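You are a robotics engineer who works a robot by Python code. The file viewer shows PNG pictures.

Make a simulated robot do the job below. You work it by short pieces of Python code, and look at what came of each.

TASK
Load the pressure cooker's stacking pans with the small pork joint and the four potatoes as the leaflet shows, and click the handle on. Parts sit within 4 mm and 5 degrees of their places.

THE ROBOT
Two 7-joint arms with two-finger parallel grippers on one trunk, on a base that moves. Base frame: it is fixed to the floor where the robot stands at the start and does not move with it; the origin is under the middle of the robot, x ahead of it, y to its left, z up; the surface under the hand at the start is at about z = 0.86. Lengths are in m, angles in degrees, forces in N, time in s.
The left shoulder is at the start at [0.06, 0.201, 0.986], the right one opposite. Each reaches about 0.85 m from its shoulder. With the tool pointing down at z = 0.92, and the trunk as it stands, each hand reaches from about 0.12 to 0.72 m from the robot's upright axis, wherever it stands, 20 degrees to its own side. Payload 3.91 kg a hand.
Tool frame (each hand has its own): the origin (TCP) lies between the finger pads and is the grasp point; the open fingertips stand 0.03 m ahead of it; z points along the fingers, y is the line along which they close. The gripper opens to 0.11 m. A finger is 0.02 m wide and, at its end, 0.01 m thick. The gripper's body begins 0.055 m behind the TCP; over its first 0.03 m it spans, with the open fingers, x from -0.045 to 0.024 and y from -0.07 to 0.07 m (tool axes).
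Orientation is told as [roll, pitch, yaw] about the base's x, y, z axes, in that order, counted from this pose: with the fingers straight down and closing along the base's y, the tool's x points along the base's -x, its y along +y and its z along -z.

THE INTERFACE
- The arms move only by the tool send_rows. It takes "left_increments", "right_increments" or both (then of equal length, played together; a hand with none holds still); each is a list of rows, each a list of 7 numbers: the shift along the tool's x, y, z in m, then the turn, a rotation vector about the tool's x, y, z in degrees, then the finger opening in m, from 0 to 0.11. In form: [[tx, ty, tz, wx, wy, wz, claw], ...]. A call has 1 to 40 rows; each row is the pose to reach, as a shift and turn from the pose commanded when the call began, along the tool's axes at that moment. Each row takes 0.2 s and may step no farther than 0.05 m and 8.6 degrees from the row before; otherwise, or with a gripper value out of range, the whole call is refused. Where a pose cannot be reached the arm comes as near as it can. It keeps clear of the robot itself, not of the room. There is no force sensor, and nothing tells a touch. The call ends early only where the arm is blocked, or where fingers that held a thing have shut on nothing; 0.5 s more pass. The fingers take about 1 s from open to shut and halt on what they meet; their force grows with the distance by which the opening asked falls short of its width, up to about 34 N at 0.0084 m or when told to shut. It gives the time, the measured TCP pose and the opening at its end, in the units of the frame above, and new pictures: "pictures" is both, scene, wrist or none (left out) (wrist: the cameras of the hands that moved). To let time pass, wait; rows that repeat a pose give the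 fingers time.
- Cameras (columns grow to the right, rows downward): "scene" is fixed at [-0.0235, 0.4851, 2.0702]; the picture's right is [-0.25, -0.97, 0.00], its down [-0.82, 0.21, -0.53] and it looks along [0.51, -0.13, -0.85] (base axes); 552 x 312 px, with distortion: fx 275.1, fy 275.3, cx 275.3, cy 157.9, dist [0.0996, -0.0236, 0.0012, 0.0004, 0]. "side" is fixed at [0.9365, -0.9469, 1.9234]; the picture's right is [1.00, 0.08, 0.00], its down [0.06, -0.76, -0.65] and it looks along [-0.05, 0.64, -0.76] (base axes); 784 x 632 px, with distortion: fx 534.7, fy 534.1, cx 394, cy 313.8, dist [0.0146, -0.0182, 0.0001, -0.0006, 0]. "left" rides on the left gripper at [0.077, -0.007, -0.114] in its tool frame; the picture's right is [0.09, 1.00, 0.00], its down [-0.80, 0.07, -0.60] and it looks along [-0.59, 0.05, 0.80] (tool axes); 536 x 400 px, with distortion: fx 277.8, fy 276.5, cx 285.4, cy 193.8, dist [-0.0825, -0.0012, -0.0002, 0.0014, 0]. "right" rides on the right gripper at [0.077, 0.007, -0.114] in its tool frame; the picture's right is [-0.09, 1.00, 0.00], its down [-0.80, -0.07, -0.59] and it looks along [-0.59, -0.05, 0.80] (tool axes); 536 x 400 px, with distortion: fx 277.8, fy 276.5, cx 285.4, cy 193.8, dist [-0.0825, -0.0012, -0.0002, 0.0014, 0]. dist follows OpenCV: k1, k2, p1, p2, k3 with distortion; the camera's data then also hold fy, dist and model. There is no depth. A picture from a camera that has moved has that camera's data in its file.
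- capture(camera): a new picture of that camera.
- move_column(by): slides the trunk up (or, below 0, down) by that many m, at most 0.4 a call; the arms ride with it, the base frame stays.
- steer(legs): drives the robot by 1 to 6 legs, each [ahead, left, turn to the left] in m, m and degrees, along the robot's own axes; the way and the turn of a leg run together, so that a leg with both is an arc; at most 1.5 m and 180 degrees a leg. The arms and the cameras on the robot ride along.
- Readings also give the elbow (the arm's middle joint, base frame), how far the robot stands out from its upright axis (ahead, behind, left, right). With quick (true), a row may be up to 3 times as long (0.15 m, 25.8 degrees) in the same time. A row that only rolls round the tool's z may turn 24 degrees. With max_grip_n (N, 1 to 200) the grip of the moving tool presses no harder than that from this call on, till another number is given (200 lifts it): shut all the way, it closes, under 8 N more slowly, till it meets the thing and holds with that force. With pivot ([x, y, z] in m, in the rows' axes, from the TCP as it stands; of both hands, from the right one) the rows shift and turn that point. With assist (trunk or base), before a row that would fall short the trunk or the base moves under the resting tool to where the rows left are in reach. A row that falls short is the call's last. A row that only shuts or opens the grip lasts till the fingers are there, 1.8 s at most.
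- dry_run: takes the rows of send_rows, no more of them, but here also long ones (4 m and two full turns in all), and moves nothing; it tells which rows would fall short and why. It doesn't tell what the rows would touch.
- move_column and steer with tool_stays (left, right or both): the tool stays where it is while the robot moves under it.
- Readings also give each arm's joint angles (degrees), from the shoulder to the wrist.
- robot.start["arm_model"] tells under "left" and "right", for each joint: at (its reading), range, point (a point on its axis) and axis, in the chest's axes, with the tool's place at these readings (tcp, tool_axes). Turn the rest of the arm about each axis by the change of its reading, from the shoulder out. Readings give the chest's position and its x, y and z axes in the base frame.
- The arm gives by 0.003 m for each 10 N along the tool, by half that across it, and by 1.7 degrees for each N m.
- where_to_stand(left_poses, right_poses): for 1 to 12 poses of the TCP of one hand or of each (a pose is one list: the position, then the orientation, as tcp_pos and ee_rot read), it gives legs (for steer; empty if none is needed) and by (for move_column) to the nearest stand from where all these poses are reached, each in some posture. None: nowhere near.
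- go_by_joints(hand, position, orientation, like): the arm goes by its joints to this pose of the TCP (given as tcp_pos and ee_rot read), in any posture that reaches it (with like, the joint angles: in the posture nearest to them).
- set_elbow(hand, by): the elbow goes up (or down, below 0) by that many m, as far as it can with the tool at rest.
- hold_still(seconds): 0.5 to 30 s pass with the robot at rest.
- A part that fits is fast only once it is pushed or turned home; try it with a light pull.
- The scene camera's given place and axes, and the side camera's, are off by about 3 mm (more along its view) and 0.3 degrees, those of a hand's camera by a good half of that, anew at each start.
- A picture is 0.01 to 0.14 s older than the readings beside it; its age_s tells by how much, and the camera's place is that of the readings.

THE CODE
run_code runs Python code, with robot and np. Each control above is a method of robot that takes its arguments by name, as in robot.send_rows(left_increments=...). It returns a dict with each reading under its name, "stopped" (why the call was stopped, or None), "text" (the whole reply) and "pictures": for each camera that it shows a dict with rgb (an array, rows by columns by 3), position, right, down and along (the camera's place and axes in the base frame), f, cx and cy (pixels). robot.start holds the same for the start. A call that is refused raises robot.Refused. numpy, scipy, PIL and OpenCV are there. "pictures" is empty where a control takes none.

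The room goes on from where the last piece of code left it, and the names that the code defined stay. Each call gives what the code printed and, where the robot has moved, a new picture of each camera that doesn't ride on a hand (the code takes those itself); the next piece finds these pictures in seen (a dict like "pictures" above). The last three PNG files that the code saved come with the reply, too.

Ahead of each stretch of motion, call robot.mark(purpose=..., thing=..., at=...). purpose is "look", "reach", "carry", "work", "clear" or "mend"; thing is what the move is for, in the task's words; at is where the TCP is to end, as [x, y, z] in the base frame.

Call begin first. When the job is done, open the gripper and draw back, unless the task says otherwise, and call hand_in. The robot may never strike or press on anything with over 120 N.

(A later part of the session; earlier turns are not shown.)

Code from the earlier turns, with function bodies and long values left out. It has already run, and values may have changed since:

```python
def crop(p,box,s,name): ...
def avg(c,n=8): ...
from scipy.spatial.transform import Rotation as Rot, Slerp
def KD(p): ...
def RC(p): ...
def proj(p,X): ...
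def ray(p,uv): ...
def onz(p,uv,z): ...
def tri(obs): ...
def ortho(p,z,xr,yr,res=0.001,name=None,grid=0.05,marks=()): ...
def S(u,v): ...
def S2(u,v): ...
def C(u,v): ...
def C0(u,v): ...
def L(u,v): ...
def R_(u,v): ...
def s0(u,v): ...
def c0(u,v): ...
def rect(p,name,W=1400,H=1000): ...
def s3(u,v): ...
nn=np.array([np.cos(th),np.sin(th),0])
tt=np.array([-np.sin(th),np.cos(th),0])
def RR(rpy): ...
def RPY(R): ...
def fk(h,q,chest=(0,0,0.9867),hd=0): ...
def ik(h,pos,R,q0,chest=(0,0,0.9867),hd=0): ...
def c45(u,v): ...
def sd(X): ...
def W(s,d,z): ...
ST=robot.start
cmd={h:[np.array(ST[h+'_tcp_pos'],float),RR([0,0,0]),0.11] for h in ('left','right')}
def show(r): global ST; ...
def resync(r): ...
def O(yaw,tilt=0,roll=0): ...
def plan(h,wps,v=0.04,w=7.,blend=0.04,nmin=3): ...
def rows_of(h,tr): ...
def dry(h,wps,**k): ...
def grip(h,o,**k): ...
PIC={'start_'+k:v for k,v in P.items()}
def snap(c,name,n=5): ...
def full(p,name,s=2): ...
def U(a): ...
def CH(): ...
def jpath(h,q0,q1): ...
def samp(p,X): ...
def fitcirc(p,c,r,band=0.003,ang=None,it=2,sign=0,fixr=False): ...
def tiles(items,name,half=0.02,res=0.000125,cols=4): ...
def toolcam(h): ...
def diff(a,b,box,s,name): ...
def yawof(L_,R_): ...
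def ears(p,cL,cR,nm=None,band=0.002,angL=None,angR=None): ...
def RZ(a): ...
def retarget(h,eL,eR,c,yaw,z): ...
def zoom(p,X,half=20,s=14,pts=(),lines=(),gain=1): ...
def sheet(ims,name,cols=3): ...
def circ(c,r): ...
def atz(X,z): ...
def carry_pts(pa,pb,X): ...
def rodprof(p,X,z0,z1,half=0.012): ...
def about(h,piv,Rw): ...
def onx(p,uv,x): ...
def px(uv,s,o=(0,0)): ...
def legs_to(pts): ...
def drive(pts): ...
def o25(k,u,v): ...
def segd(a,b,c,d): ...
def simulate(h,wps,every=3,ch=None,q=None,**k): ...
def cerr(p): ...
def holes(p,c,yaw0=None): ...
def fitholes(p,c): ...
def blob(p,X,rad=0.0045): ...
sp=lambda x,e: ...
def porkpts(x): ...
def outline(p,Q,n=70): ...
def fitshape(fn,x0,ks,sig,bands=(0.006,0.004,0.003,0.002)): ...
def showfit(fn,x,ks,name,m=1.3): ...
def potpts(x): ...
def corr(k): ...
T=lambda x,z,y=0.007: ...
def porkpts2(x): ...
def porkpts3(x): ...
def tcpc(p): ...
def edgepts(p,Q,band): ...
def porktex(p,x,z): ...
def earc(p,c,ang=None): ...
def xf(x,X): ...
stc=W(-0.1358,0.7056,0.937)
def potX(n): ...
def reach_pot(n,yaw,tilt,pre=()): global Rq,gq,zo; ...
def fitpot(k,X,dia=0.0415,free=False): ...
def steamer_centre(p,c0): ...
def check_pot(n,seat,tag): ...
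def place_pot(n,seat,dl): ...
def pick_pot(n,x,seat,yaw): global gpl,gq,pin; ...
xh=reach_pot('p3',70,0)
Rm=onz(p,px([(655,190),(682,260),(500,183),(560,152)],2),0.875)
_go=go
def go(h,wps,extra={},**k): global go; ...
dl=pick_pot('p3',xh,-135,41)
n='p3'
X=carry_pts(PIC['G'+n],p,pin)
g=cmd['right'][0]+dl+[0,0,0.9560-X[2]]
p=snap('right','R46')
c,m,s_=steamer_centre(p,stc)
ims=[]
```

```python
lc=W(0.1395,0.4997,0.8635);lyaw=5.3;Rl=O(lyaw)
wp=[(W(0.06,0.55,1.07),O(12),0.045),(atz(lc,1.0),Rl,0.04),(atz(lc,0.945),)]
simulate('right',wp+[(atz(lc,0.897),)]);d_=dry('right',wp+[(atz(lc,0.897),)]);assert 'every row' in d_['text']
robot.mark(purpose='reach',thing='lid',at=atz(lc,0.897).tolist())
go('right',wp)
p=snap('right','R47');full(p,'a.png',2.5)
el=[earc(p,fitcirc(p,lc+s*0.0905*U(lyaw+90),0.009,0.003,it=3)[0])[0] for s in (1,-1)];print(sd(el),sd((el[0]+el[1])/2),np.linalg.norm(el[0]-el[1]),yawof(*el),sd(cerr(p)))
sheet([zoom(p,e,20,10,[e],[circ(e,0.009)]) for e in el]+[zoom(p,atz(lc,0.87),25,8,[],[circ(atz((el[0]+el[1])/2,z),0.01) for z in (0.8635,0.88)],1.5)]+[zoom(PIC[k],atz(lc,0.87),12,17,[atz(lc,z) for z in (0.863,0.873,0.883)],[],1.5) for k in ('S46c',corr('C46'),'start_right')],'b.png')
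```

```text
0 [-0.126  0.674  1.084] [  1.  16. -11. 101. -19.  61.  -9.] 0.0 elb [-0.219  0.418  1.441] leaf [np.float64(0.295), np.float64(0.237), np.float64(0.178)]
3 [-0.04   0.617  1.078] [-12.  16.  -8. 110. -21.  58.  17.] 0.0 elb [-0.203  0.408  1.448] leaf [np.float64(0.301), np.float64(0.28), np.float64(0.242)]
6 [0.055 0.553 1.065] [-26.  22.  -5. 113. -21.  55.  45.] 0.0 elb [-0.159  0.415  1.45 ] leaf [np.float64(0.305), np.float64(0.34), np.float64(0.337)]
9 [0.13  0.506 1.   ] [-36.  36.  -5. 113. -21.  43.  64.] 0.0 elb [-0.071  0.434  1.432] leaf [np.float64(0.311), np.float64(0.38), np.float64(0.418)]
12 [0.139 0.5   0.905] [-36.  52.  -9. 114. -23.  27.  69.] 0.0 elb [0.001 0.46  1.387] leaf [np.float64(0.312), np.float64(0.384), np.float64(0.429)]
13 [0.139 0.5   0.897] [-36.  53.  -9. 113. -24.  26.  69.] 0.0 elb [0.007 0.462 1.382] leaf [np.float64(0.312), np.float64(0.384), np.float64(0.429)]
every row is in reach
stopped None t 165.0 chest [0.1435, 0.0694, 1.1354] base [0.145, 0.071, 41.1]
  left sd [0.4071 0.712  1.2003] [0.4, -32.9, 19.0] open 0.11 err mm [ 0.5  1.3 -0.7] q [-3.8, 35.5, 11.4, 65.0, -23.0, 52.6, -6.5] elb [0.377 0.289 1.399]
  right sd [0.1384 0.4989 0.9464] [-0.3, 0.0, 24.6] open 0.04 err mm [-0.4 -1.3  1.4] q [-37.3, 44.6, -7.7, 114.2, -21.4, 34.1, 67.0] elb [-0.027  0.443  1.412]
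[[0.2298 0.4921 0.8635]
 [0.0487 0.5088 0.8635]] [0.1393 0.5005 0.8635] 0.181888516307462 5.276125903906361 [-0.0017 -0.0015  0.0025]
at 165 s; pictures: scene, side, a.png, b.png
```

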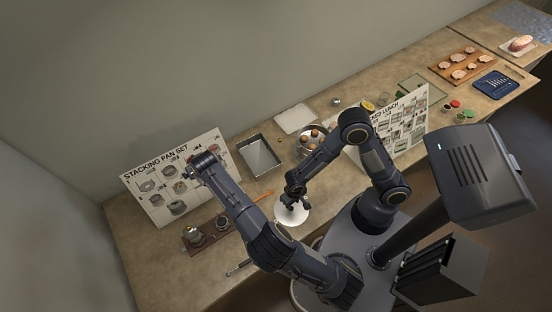

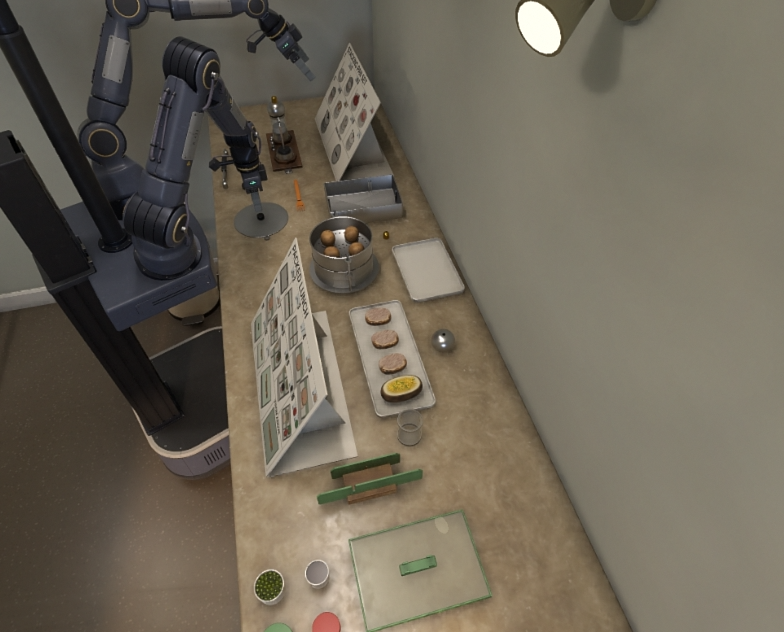

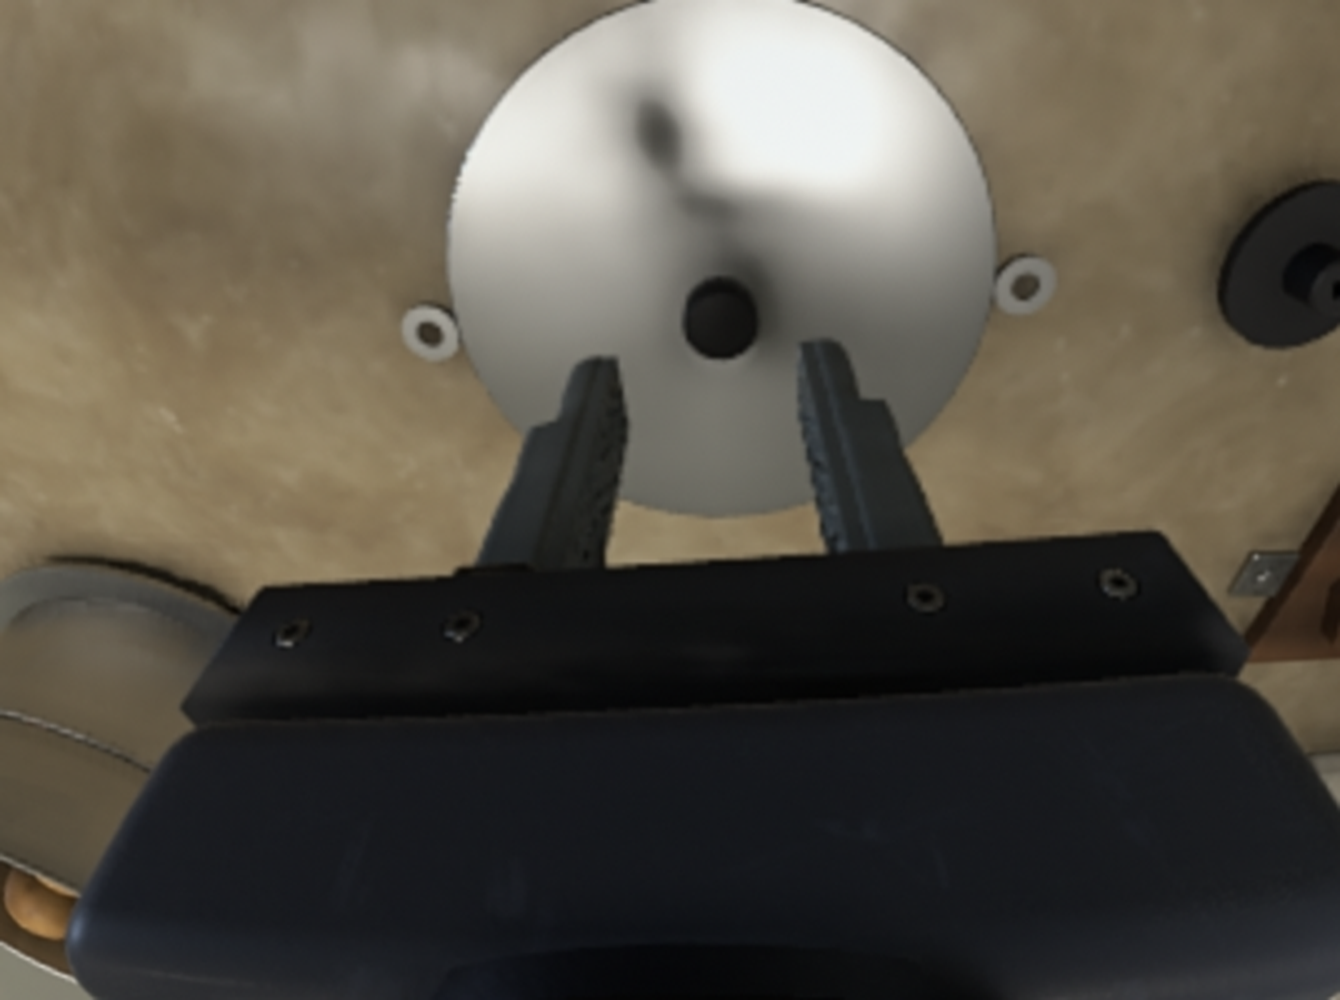

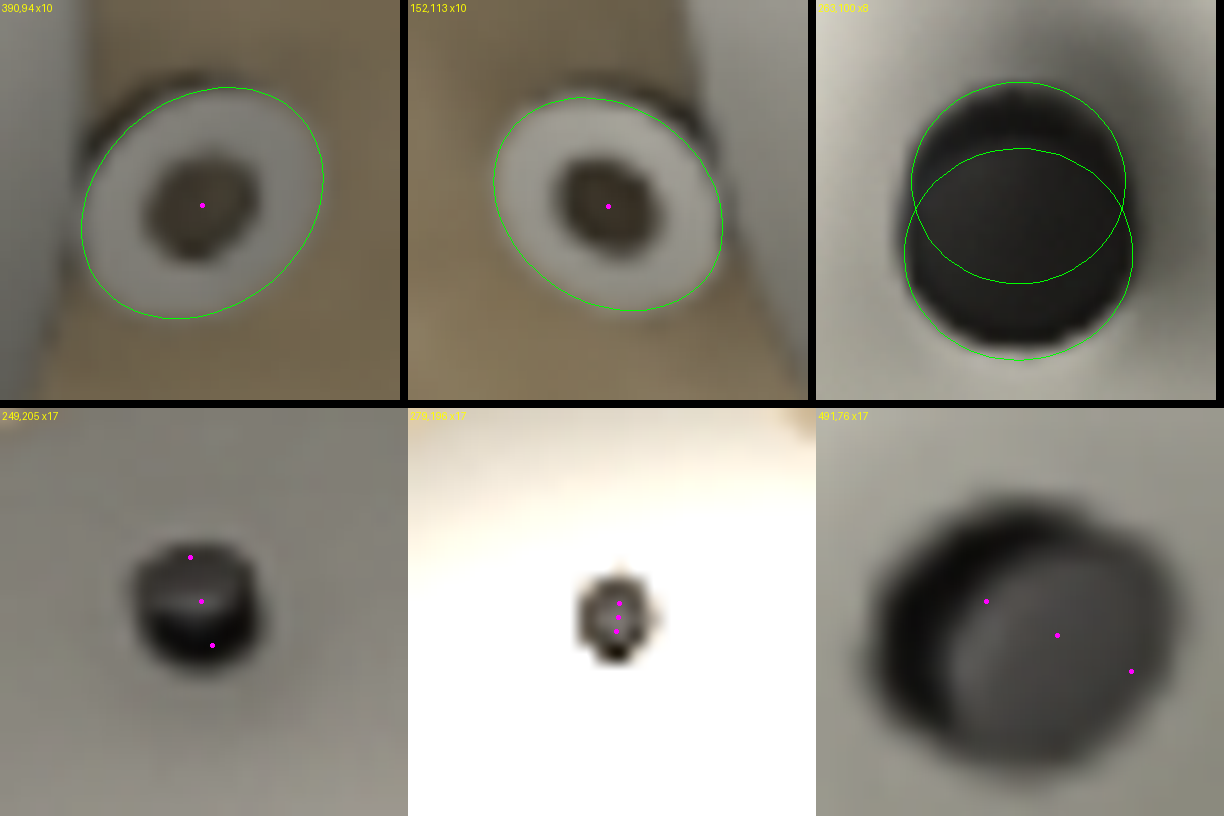

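```python
g=W(0.1408,0.5014,0.8957);Rl=O(5.1)
go('right',[(atz(g,0.93),Rl),(g,)],v=0.018,blend=0.008)
grip('right',0.0,max_grip_n=200)
p=snap('right','R48');full(p,'a.png',2)
def lidears(p,e0):
    for _ in range(2):
        e=np.array([earc(p,fitcirc(p,x,0.009,0.0025,it=3,fixr=True)[0])[0] for x in e0]);k=0.181/np.linalg.norm(e[0]-e[1]);e0=p['position']+(e-p['position'])*k
    print('lid ears',sd(e0).tolist(),sd(e0.mean(0)),yawof(*e0),'cerr',sd(cerr(p)));return e0
el8=lidears(p,el)
assert 0.017<ST['right_opening']<0.026
g2,R2_=retarget('right',el8[0],el8[1],W(-0.1362,0.7052,0),-0.1,1.055)
robot.mark(purpose='carry',thing='lid',at=atz(g2,1.02).tolist())
go('right',[(atz(g,0.97),),(W(0.09,0.54,1.075),),(atz(g2,1.08),R2_),(g2,)],blend=0.025,v=0.035)
p=snap('right','R49');full(p,'b.png',2.5);crop(snap('side','S49'),(290,170,400,300),8,'c.png')
el9=lidears(p,carry_pts(PIC['R48'],p,el8));print(sd(carry_pts(PIC['R48'],p,el8)))
```

```text
stopped None t 166.3 chest [0.1436, 0.0696, 1.1354] base [0.145, 0.071, 41.1]
  left sd [0.4072 0.712  1.2002] [0.4, -32.9, 19.0] open 0.11 err mm [ 0.4  1.4 -0.8] q [-3.8, 35.5, 11.4, 65.0, -23.0, 52.6, -6.5] elb [0.377 0.289 1.399]
  right sd [0.1402 0.4993 0.8961] [-0.3, 0.0, 24.6] open 0.04 err mm [-1.8 -1.3  0.4] q [-36.5, 52.9, -9.6, 113.4, -22.6, 26.3, 68.0] elb [0.008 0.458 1.381]
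stopped None t 167.3 chest [0.1435, 0.0695, 1.1354] base [0.145, 0.071, 41.1]
  left sd [0.4072 0.712  1.2002] [0.4, -32.9, 19.0] open 0.11 err mm [ 0.4  1.4 -0.8] q [-3.8, 35.5, 11.4, 65.0, -23.0, 52.6, -6.5] elb [0.377 0.289 1.399]
  right sd [0.1403 0.4995 0.8966] [-0.3, 0.0, 24.6] open 0.0208 err mm [-1.6 -1.1  0.9] q [-36.4, 52.8, -9.6, 113.3, -22.6, 26.4, 67.9] elb [0.01  0.458 1.383]
lid ears [[0.2308155024615676, 0.4911116490968922, 0.8629487425492064], [0.050568856067292965, 0.5076085113323999, 0.8629487425492064]] [0.1407 0.4994 0.8629] 5.229359843886525 cerr [ 0.0003 -0.0014  0.0011]
stopped None t 171.7 chest [0.1435, 0.0693, 1.1357] base [0.145, 0.071, 41.1]
  left sd [0.4061 0.7117 1.2013] [0.4, -32.9, 19.0] open 0.11 err mm [0.5 0.2 0.3] q [-3.8, 35.5, 11.4, 65.0, -23.0, 52.6, -6.5] elb [0.377 0.289 1.399]
  right sd [-0.1356  0.7066  1.0554] [0.0, 0.3, 18.9] open 0.0208 err mm [-0.9  0.4  0.4] q [-0.3, 22.6, -18.1, 95.8, -14.6, 57.9, 13.4] elb [-0.195  0.449  1.429]
lid ears [[-0.04592944481515986, 0.7071237869157865, 1.0218065456175953], [-0.2269185589556537, 0.7054130391309874, 1.0207996172904035]] [-0.1364  0.7063  1.0213] -0.541555824313625 cerr [-0.0006 -0.0002  0.001 ]
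[[-0.0463  0.7067  1.0225]
 [-0.2273  0.7056  1.0215]]
at 172 s; pictures: scene, side, a.png, b.png, c.png
```

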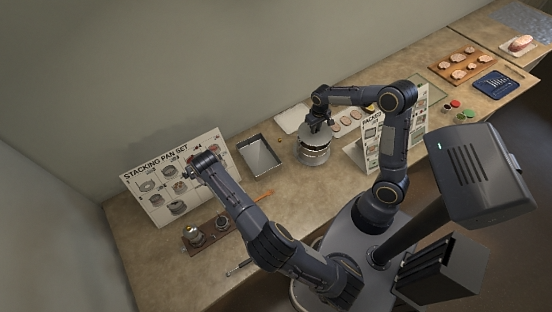

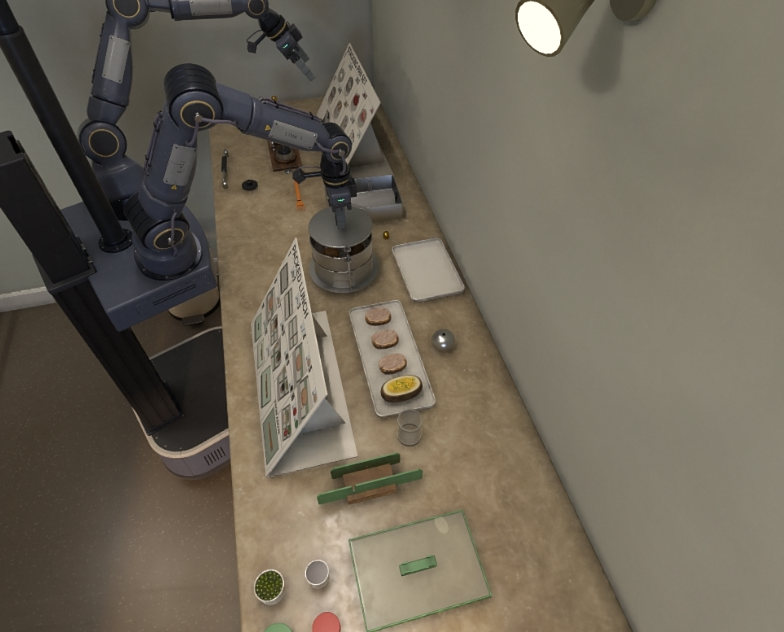

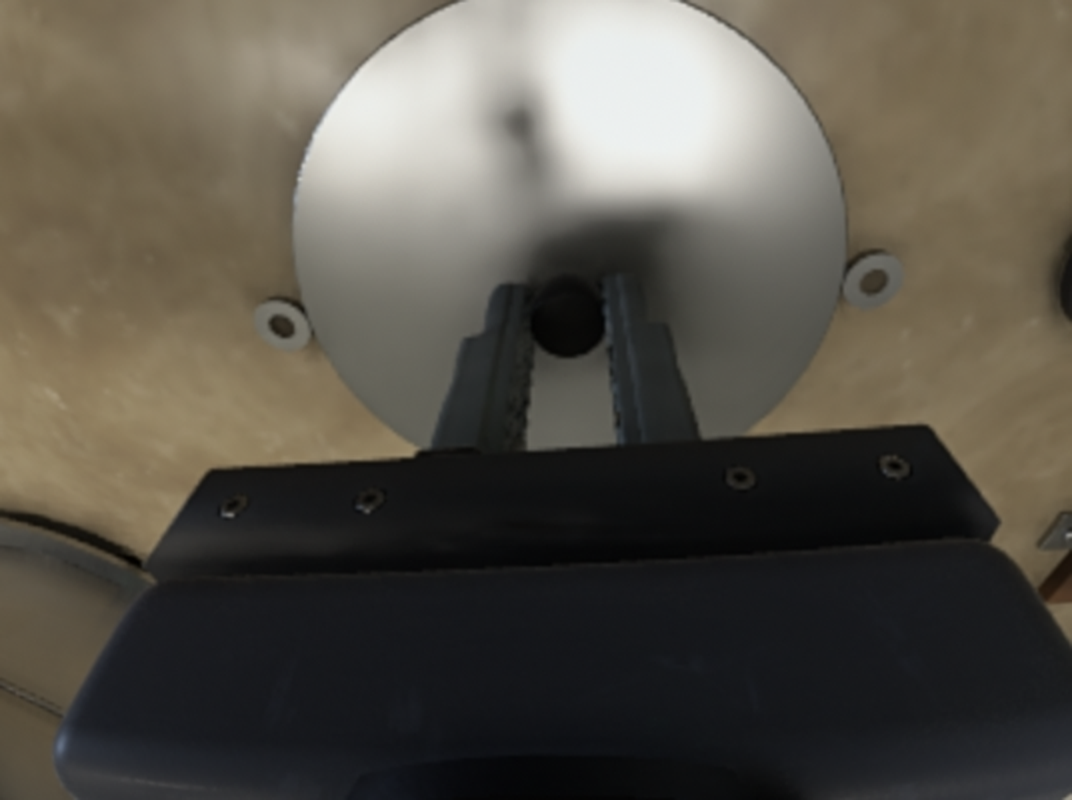

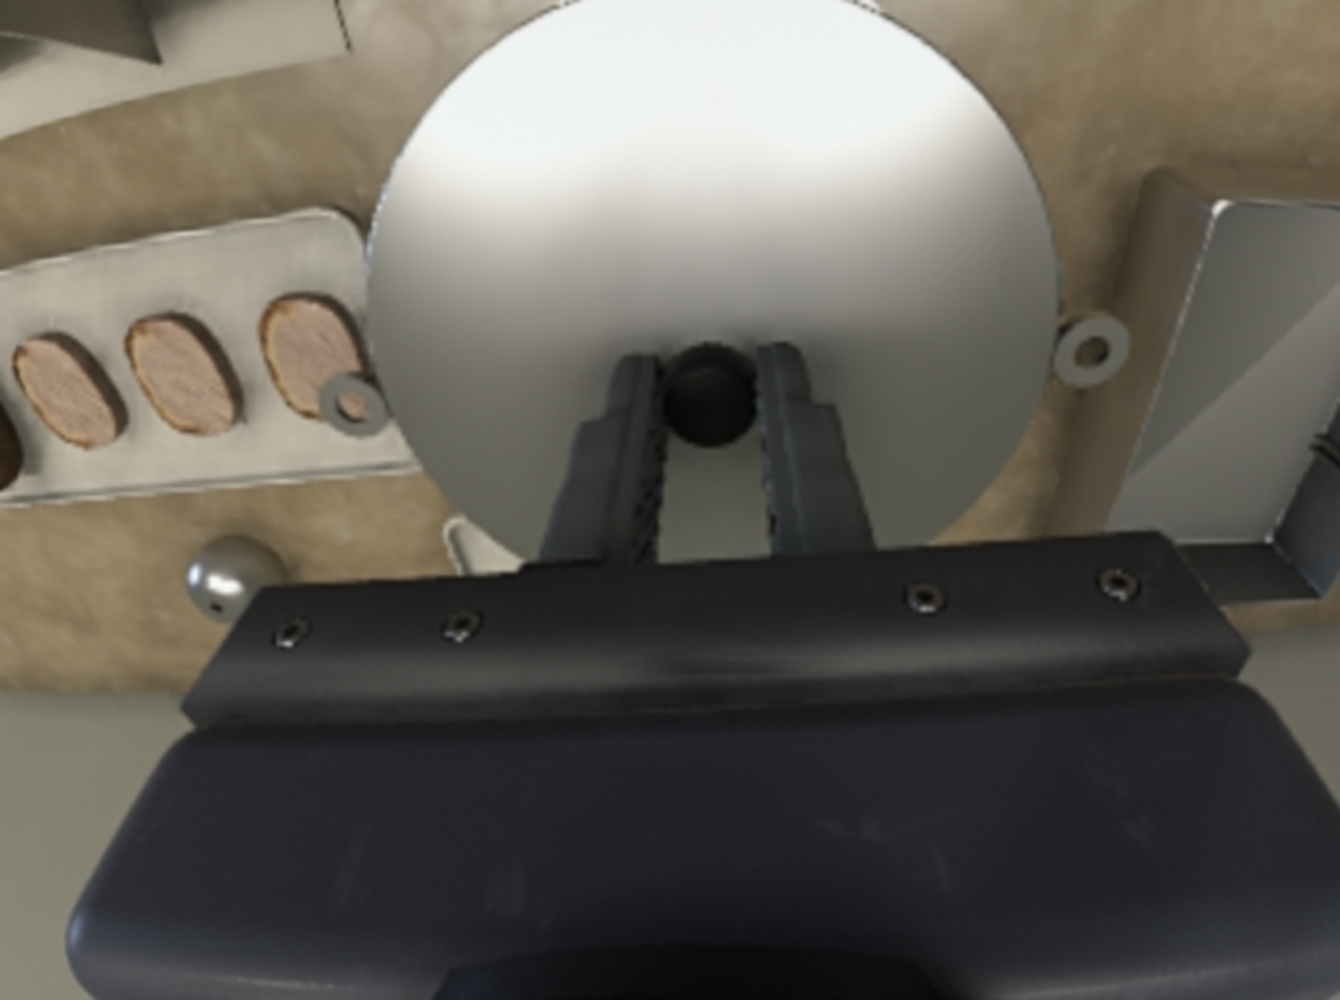

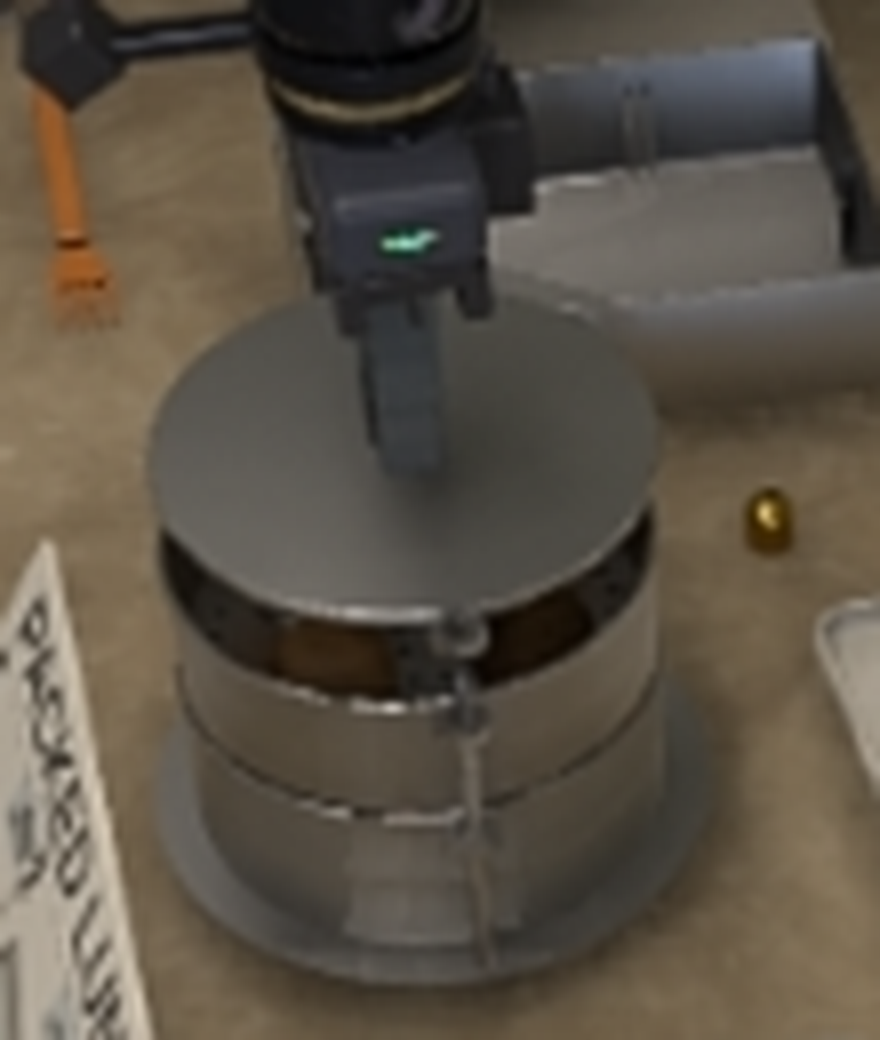

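```python
g,Rg=about('right',el9.mean(0),RZ(0.25)@Rot.from_rotvec(-0.2*nn-0.2*tt,degrees=True).as_matrix());g=g+W(0.0001,-0.0013,0)
go('right',[(atz(g,1.037),Rg)],v=0.01)
p=snap('right','R50');e0=lidears(p,carry_pts(PIC['R49'],p,el9));snap('side','S50')
sheet([zoom(p,e,24,10,[e,atz(e,1.0),atz(e,0.99)],[circ(e,0.009),circ(atz(e,0.984),0.009)],1.5) for e in e0]+[zoom(PIC[corr('S50')],e0[1],15,16,[],[],1.5)],'a.png')
```

```text
stopped None t 172.8 chest [0.1435, 0.0694, 1.1357] base [0.145, 0.071, 41.1]
  left sd [0.4061 0.7117 1.2013] [0.4, -32.9, 19.0] open 0.11 err mm [0.5 0.2 0.3] q [-3.8, 35.5, 11.4, 65.0, -23.0, 52.6, -6.5] elb [0.377 0.289 1.399]
  right sd [-0.1368  0.7042  1.0379] [-0.3, 0.0, 18.8] open 0.0208 err mm [-1.2 -1.3  0.9] q [0.3, 24.0, -18.3, 97.7, -15.0, 54.3, 13.7] elb [-0.196  0.453  1.425]
lid ears [[-0.04569961067173489, 0.7058151357815332, 1.0035890547999318], [-0.22669678289516879, 0.704831951557935, 1.003350316652473]] [-0.1362  0.7053  1.0035] -0.31123001396406386 cerr [0.0001 0.0002 0.0005]
at 173 s; pictures: scene, side, a.png
```

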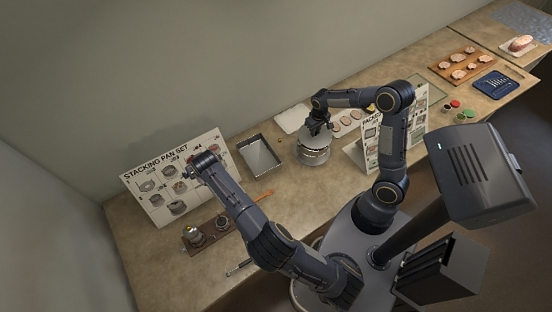

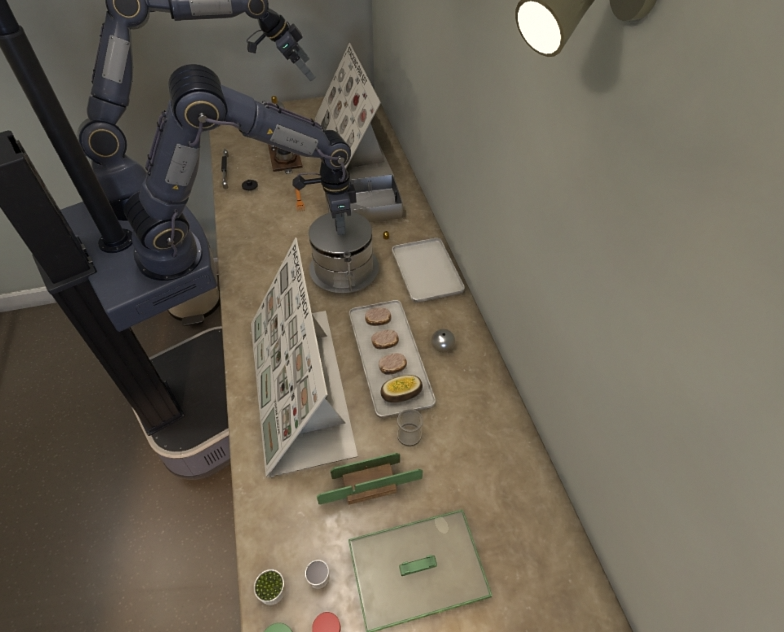

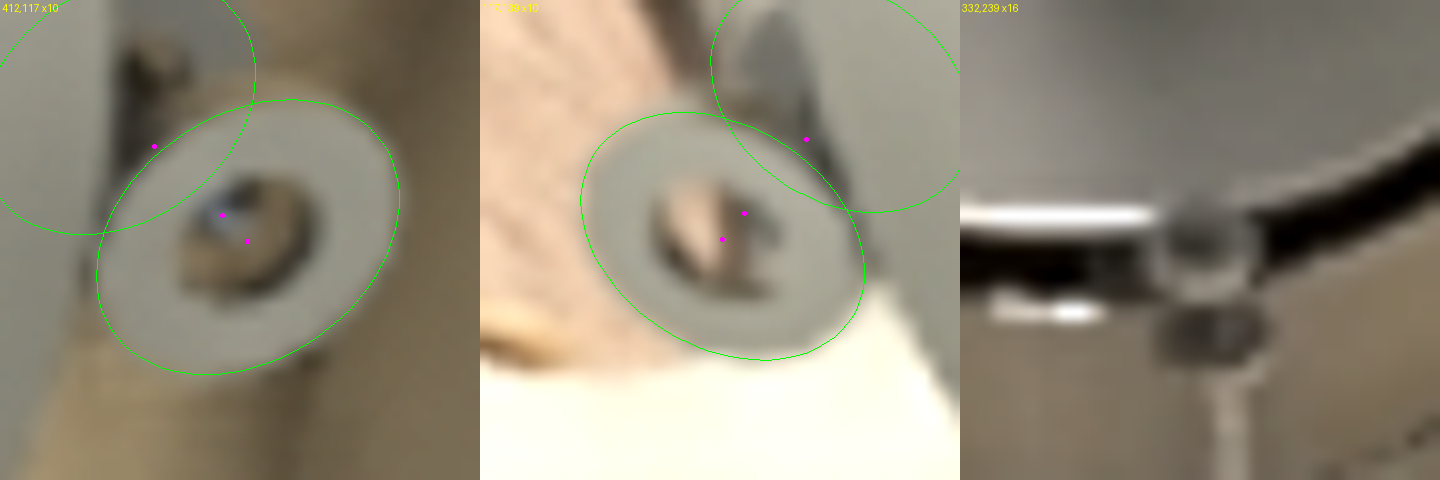

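```python
g,Rg=about('right',e0.mean(0),RZ(0.2))
go('right',[(atz(g,1.0198),Rg)],v=0.008)
p=snap('right','R51');full(p,'b.png',2);e1=carry_pts(PIC['R50'],p,e0);print(sd(e1),sd(cerr(p)));crop(snap('side','S51'),(290,170,400,300),8,'c.png')
sheet([zoom(p,e,24,10,[e,atz(e,1.0)],[circ(e,0.009)],1.5) for e in e1],'a.png')
```

```text
stopped None t 174.2 chest [0.1434, 0.0694, 1.1357] base [0.145, 0.071, 41.1]
  left sd [0.4062 0.7115 1.2013] [0.4, -32.9, 19.0] open 0.11 err mm [0.3 0.3 0.3] q [-3.8, 35.5, 11.4, 65.0, -23.0, 52.6, -6.5] elb [0.377 0.289 1.399]
  right sd [-0.1366  0.7046  1.0208] [-0.3, 0.1, 19.4] open 0.0208 err mm [-0.9 -0.9  1. ] q [1.3, 25.8, -18.2, 98.5, -14.8, 51.6, 13.0] elb [-0.195  0.462  1.417]
[[-0.0472  0.7054  0.9869]
 [-0.2282  0.7058  0.9871]] [-0.0013  0.0001  0.0011]
at 174 s; pictures: scene, side, b.png, c.png, a.png
```

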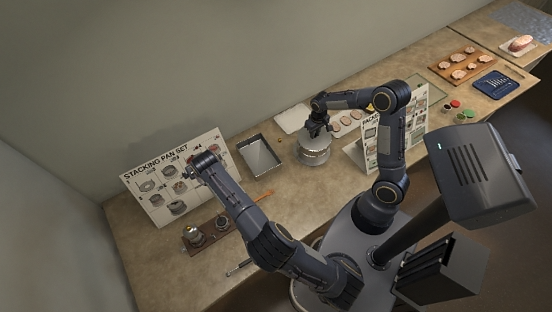

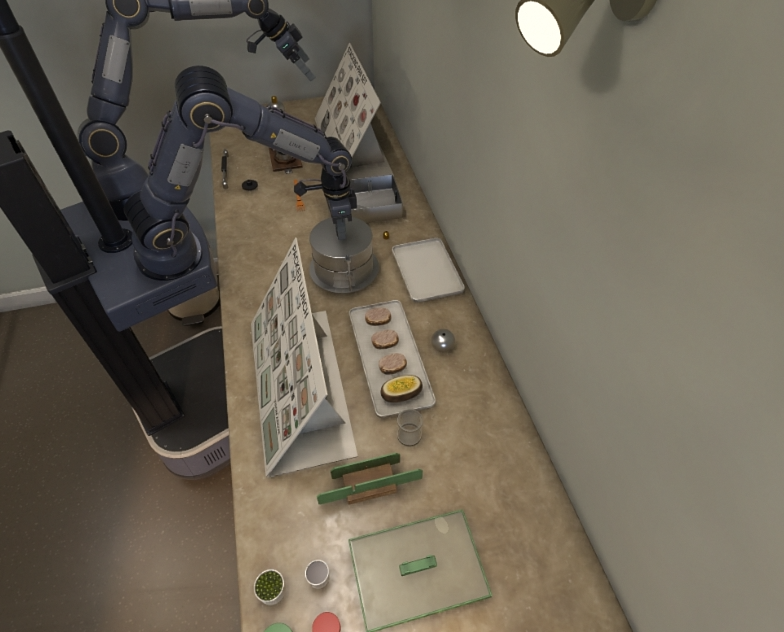

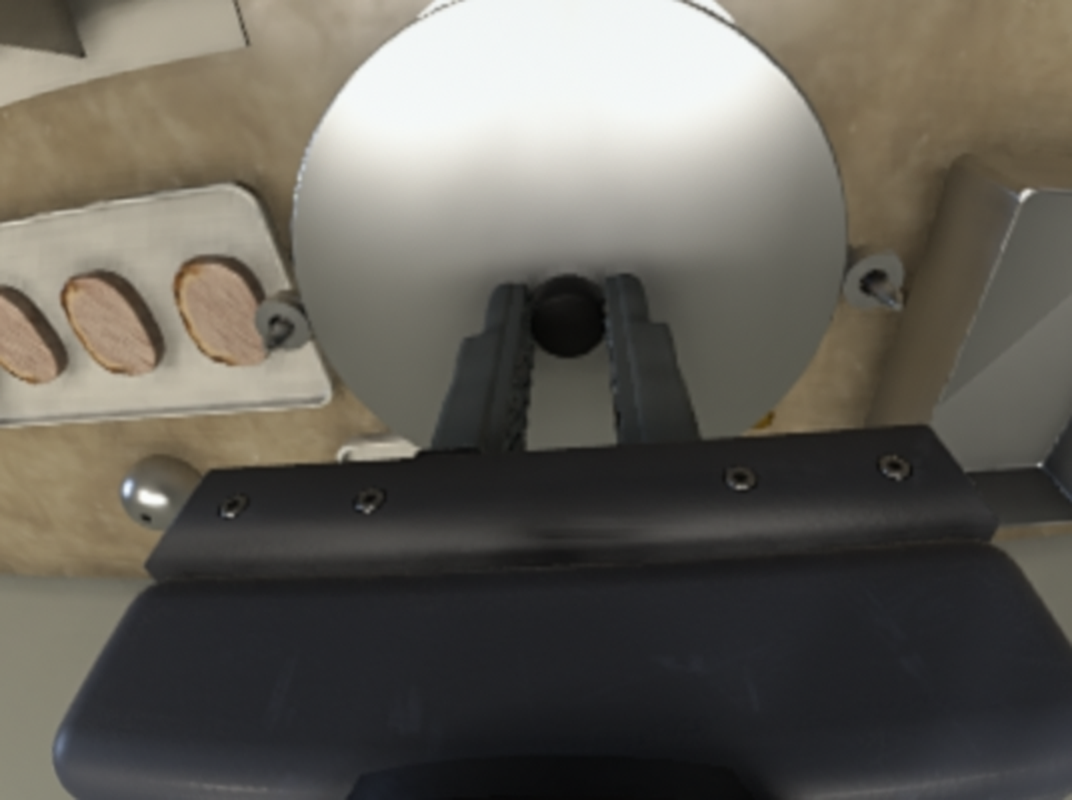

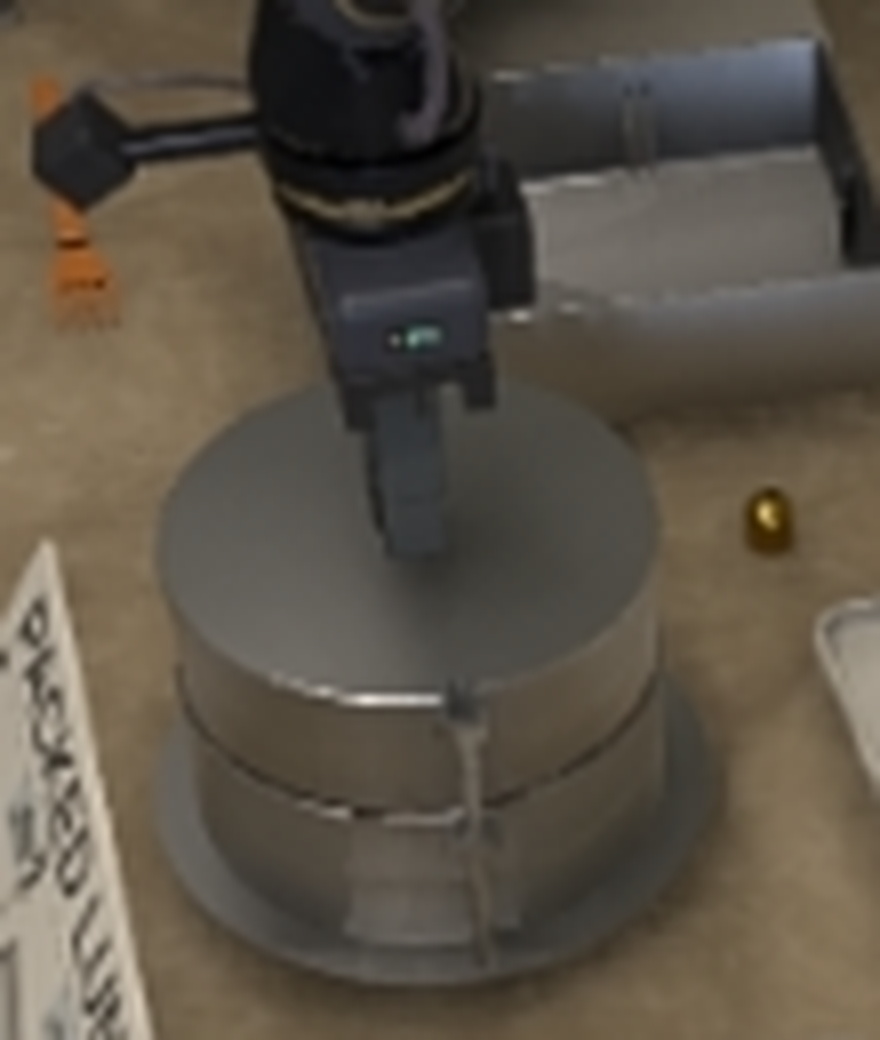

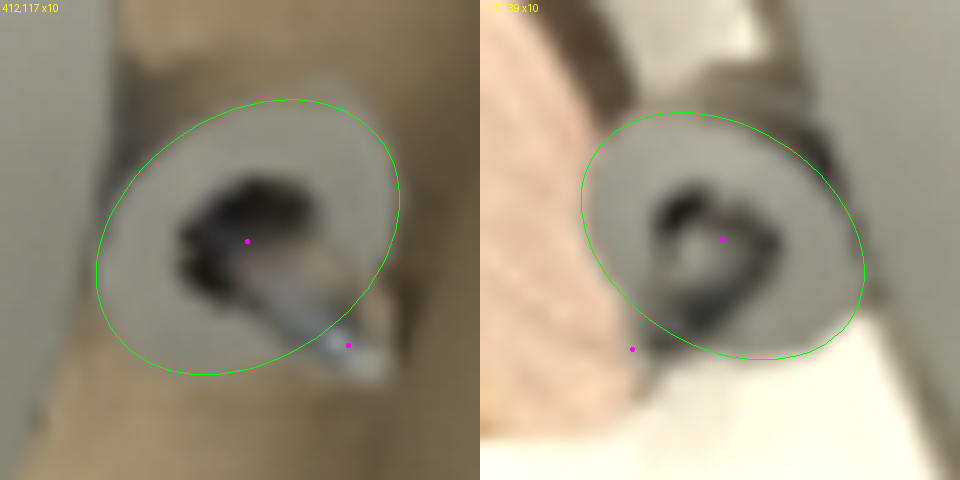

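```python
robot.mark(purpose='clear',thing='lid',at=atz(g,1.075).tolist())
grip('right',0.04)
p=snap('right','R52');lidears(p,e1)
go('right',[(atz(g,1.075),)])
p=snap('right','R53');full(p,'a.png',2);el3=lidears(p,e1);snap('side','S53');snap('scene','C53')
hc=W(0.421,0.409,0.875);hyaw=-3.7
wp=[(W(0.0,0.61,1.075),O(25)),(W(0.25,0.44,1.02),O(72,2)),(W(0.385,0.407,1.0),O(90+hyaw,3))]
full_=wp+[(atz(hc,0.95),O(90+hyaw)),(atz(hc,0.897),)]
simulate('right',full_);d_=dry('right',full_);assert 'every row' in d_['text']
robot.mark(purpose='reach',thing='handle',at=atz(hc,0.897).tolist())
go('right',wp)
p=snap('right','R54');full(p,'b.png',2.5)
sheet([zoom(PIC[k],hc,h_,s_,[],[],1.4) for k,h_,s_ in (('R1',52,6),('L1',52,6),('start_side',26,12),('start_scene',26,12))],'c.png',2)
```

```text
stopped None t 175.0 chest [0.1434, 0.0694, 1.1357] base [0.145, 0.071, 41.1]
  left sd [0.4061 0.7117 1.2013] [0.4, -32.9, 19.0] open 0.11 err mm [0.5 0.2 0.3] q [-3.8, 35.5, 11.4, 65.0, -23.0, 52.6, -6.5] elb [0.377 0.289 1.399]
  right sd [-0.136   0.7047  1.0204] [-0.3, 0.2, 19.4] open 0.0398 err mm [-1.  -0.4  0.6] q [1.3, 25.9, -18.2, 98.5, -14.8, 51.5, 13.1] elb [-0.19   0.462  1.42 ]
lid ears [[-0.04713369058274409, 0.7052579677865908, 0.987045643556328], [-0.228132706088937, 0.7058144604304539, 0.9872617493782461]] [-0.1376  0.7055  0.9872] 0.1761588551570669 cerr [-0.0008  0.0001  0.0006]
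stopped None t 176.2 chest [0.1434, 0.0693, 1.1357] base [0.145, 0.071, 41.1]
  left sd [0.4062 0.7117 1.2012] [0.4, -32.9, 19.0] open 0.11 err mm [0.5 0.3 0.2] q [-3.8, 35.6, 11.4, 64.9, -23.0, 52.6, -6.5] elb [0.375 0.289 1.398]
  right sd [-0.1367  0.7041  1.0769] [-0.3, 0.1, 19.4] open 0.0398 err mm [-1.4 -1.2  1.9] q [-1.4, 20.6, -18.0, 94.9, -15.3, 60.9, 13.5] elb [-0.199  0.438  1.436]
lid ears [[-0.047676387324043744, 0.7046936934269729, 0.9886063318813408], [-0.22867541154355606, 0.7052479657355623, 0.9888208401383337]] [-0.1382  0.705   0.9887] 0.17545599955883656 cerr [-0.0017  0.      0.0018]
0 [-0.127  0.7    1.075] [ -2.  21. -17.  96. -16.  60.  14.] 0.0 elb [-0.199  0.438  1.435] leaf [np.float64(0.291), np.float64(0.238), np.float64(0.191)]
3 [-0.042  0.64   1.075] [-12.  19. -12. 106. -19.  58.  17.] 0.0 elb [-0.189  0.419  1.445] leaf [np.float64(0.3), np.float64(0.279), np.float64(0.244)]
6 [0.053 0.574 1.063] [-23.  23.  -4. 110. -21.  55.  19.] 0.0 elb [-0.156  0.423  1.446] leaf [np.float64(0.304), np.float64(0.334), np.float64(0.333)]
9 [0.148 0.51  1.042] [-33.  33.   3. 108. -23.  52.  20.] 0.0 elb [-0.093  0.434  1.436] leaf [np.float64(0.31), np.float64(0.383), np.float64(0.433)]
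12 [0.244 0.447 1.022] [-41.  46.   8.  99. -25.  52.  17.] 0.0 elb [-0.014  0.433  1.411] leaf [np.float64(0.318), np.float64(0.418), np.float64(0.538)]
15 [0.353 0.415 1.004] [-46.  62.  12.  76. -26.  59.   9.] 0.0 elb [0.069 0.424 1.358] leaf [np.float64(0.324), np.float64(0.448), np.float64(0.65)]
18 [0.42  0.409 0.928] [-49.  82.  12.  54. -27.  64.   4.] 0.0 elb [0.139 0.411 1.268] leaf [np.float64(0.325), np.float64(0.475), np.float64(0.722)]
20 [0.421 0.409 0.897] [-48.  85.  12.  53. -27.  62.   4.] 0.0 elb [0.147 0.411 1.25 ] leaf [np.float64(0.325), np.float64(0.477), np.float64(0.723)]
every row is in reach
stopped None t 181.0 chest [0.143, 0.0708, 1.1353] base [0.145, 0.071, 41.1]
  left sd [0.4073 0.7114 1.2007] [0.3, -32.9, 19.0] open 0.11 err mm [-0.2  1.3 -0.3] q [-3.8, 35.5, 11.3, 65.0, -23.0, 52.6, -6.4] elb [0.377 0.291 1.402]
  right sd [0.3849 0.4065 1.002 ] [0.0, -2.8, 105.3] open 0.0398 err mm [-0.4 -0.3  2. ] q [-48.2, 66.8, 13.1, 68.7, -26.6, 61.9, 6.7] elb [0.09  0.417 1.341]
at 181 s; pictures: scene, side, a.png, b.png, c.png
```

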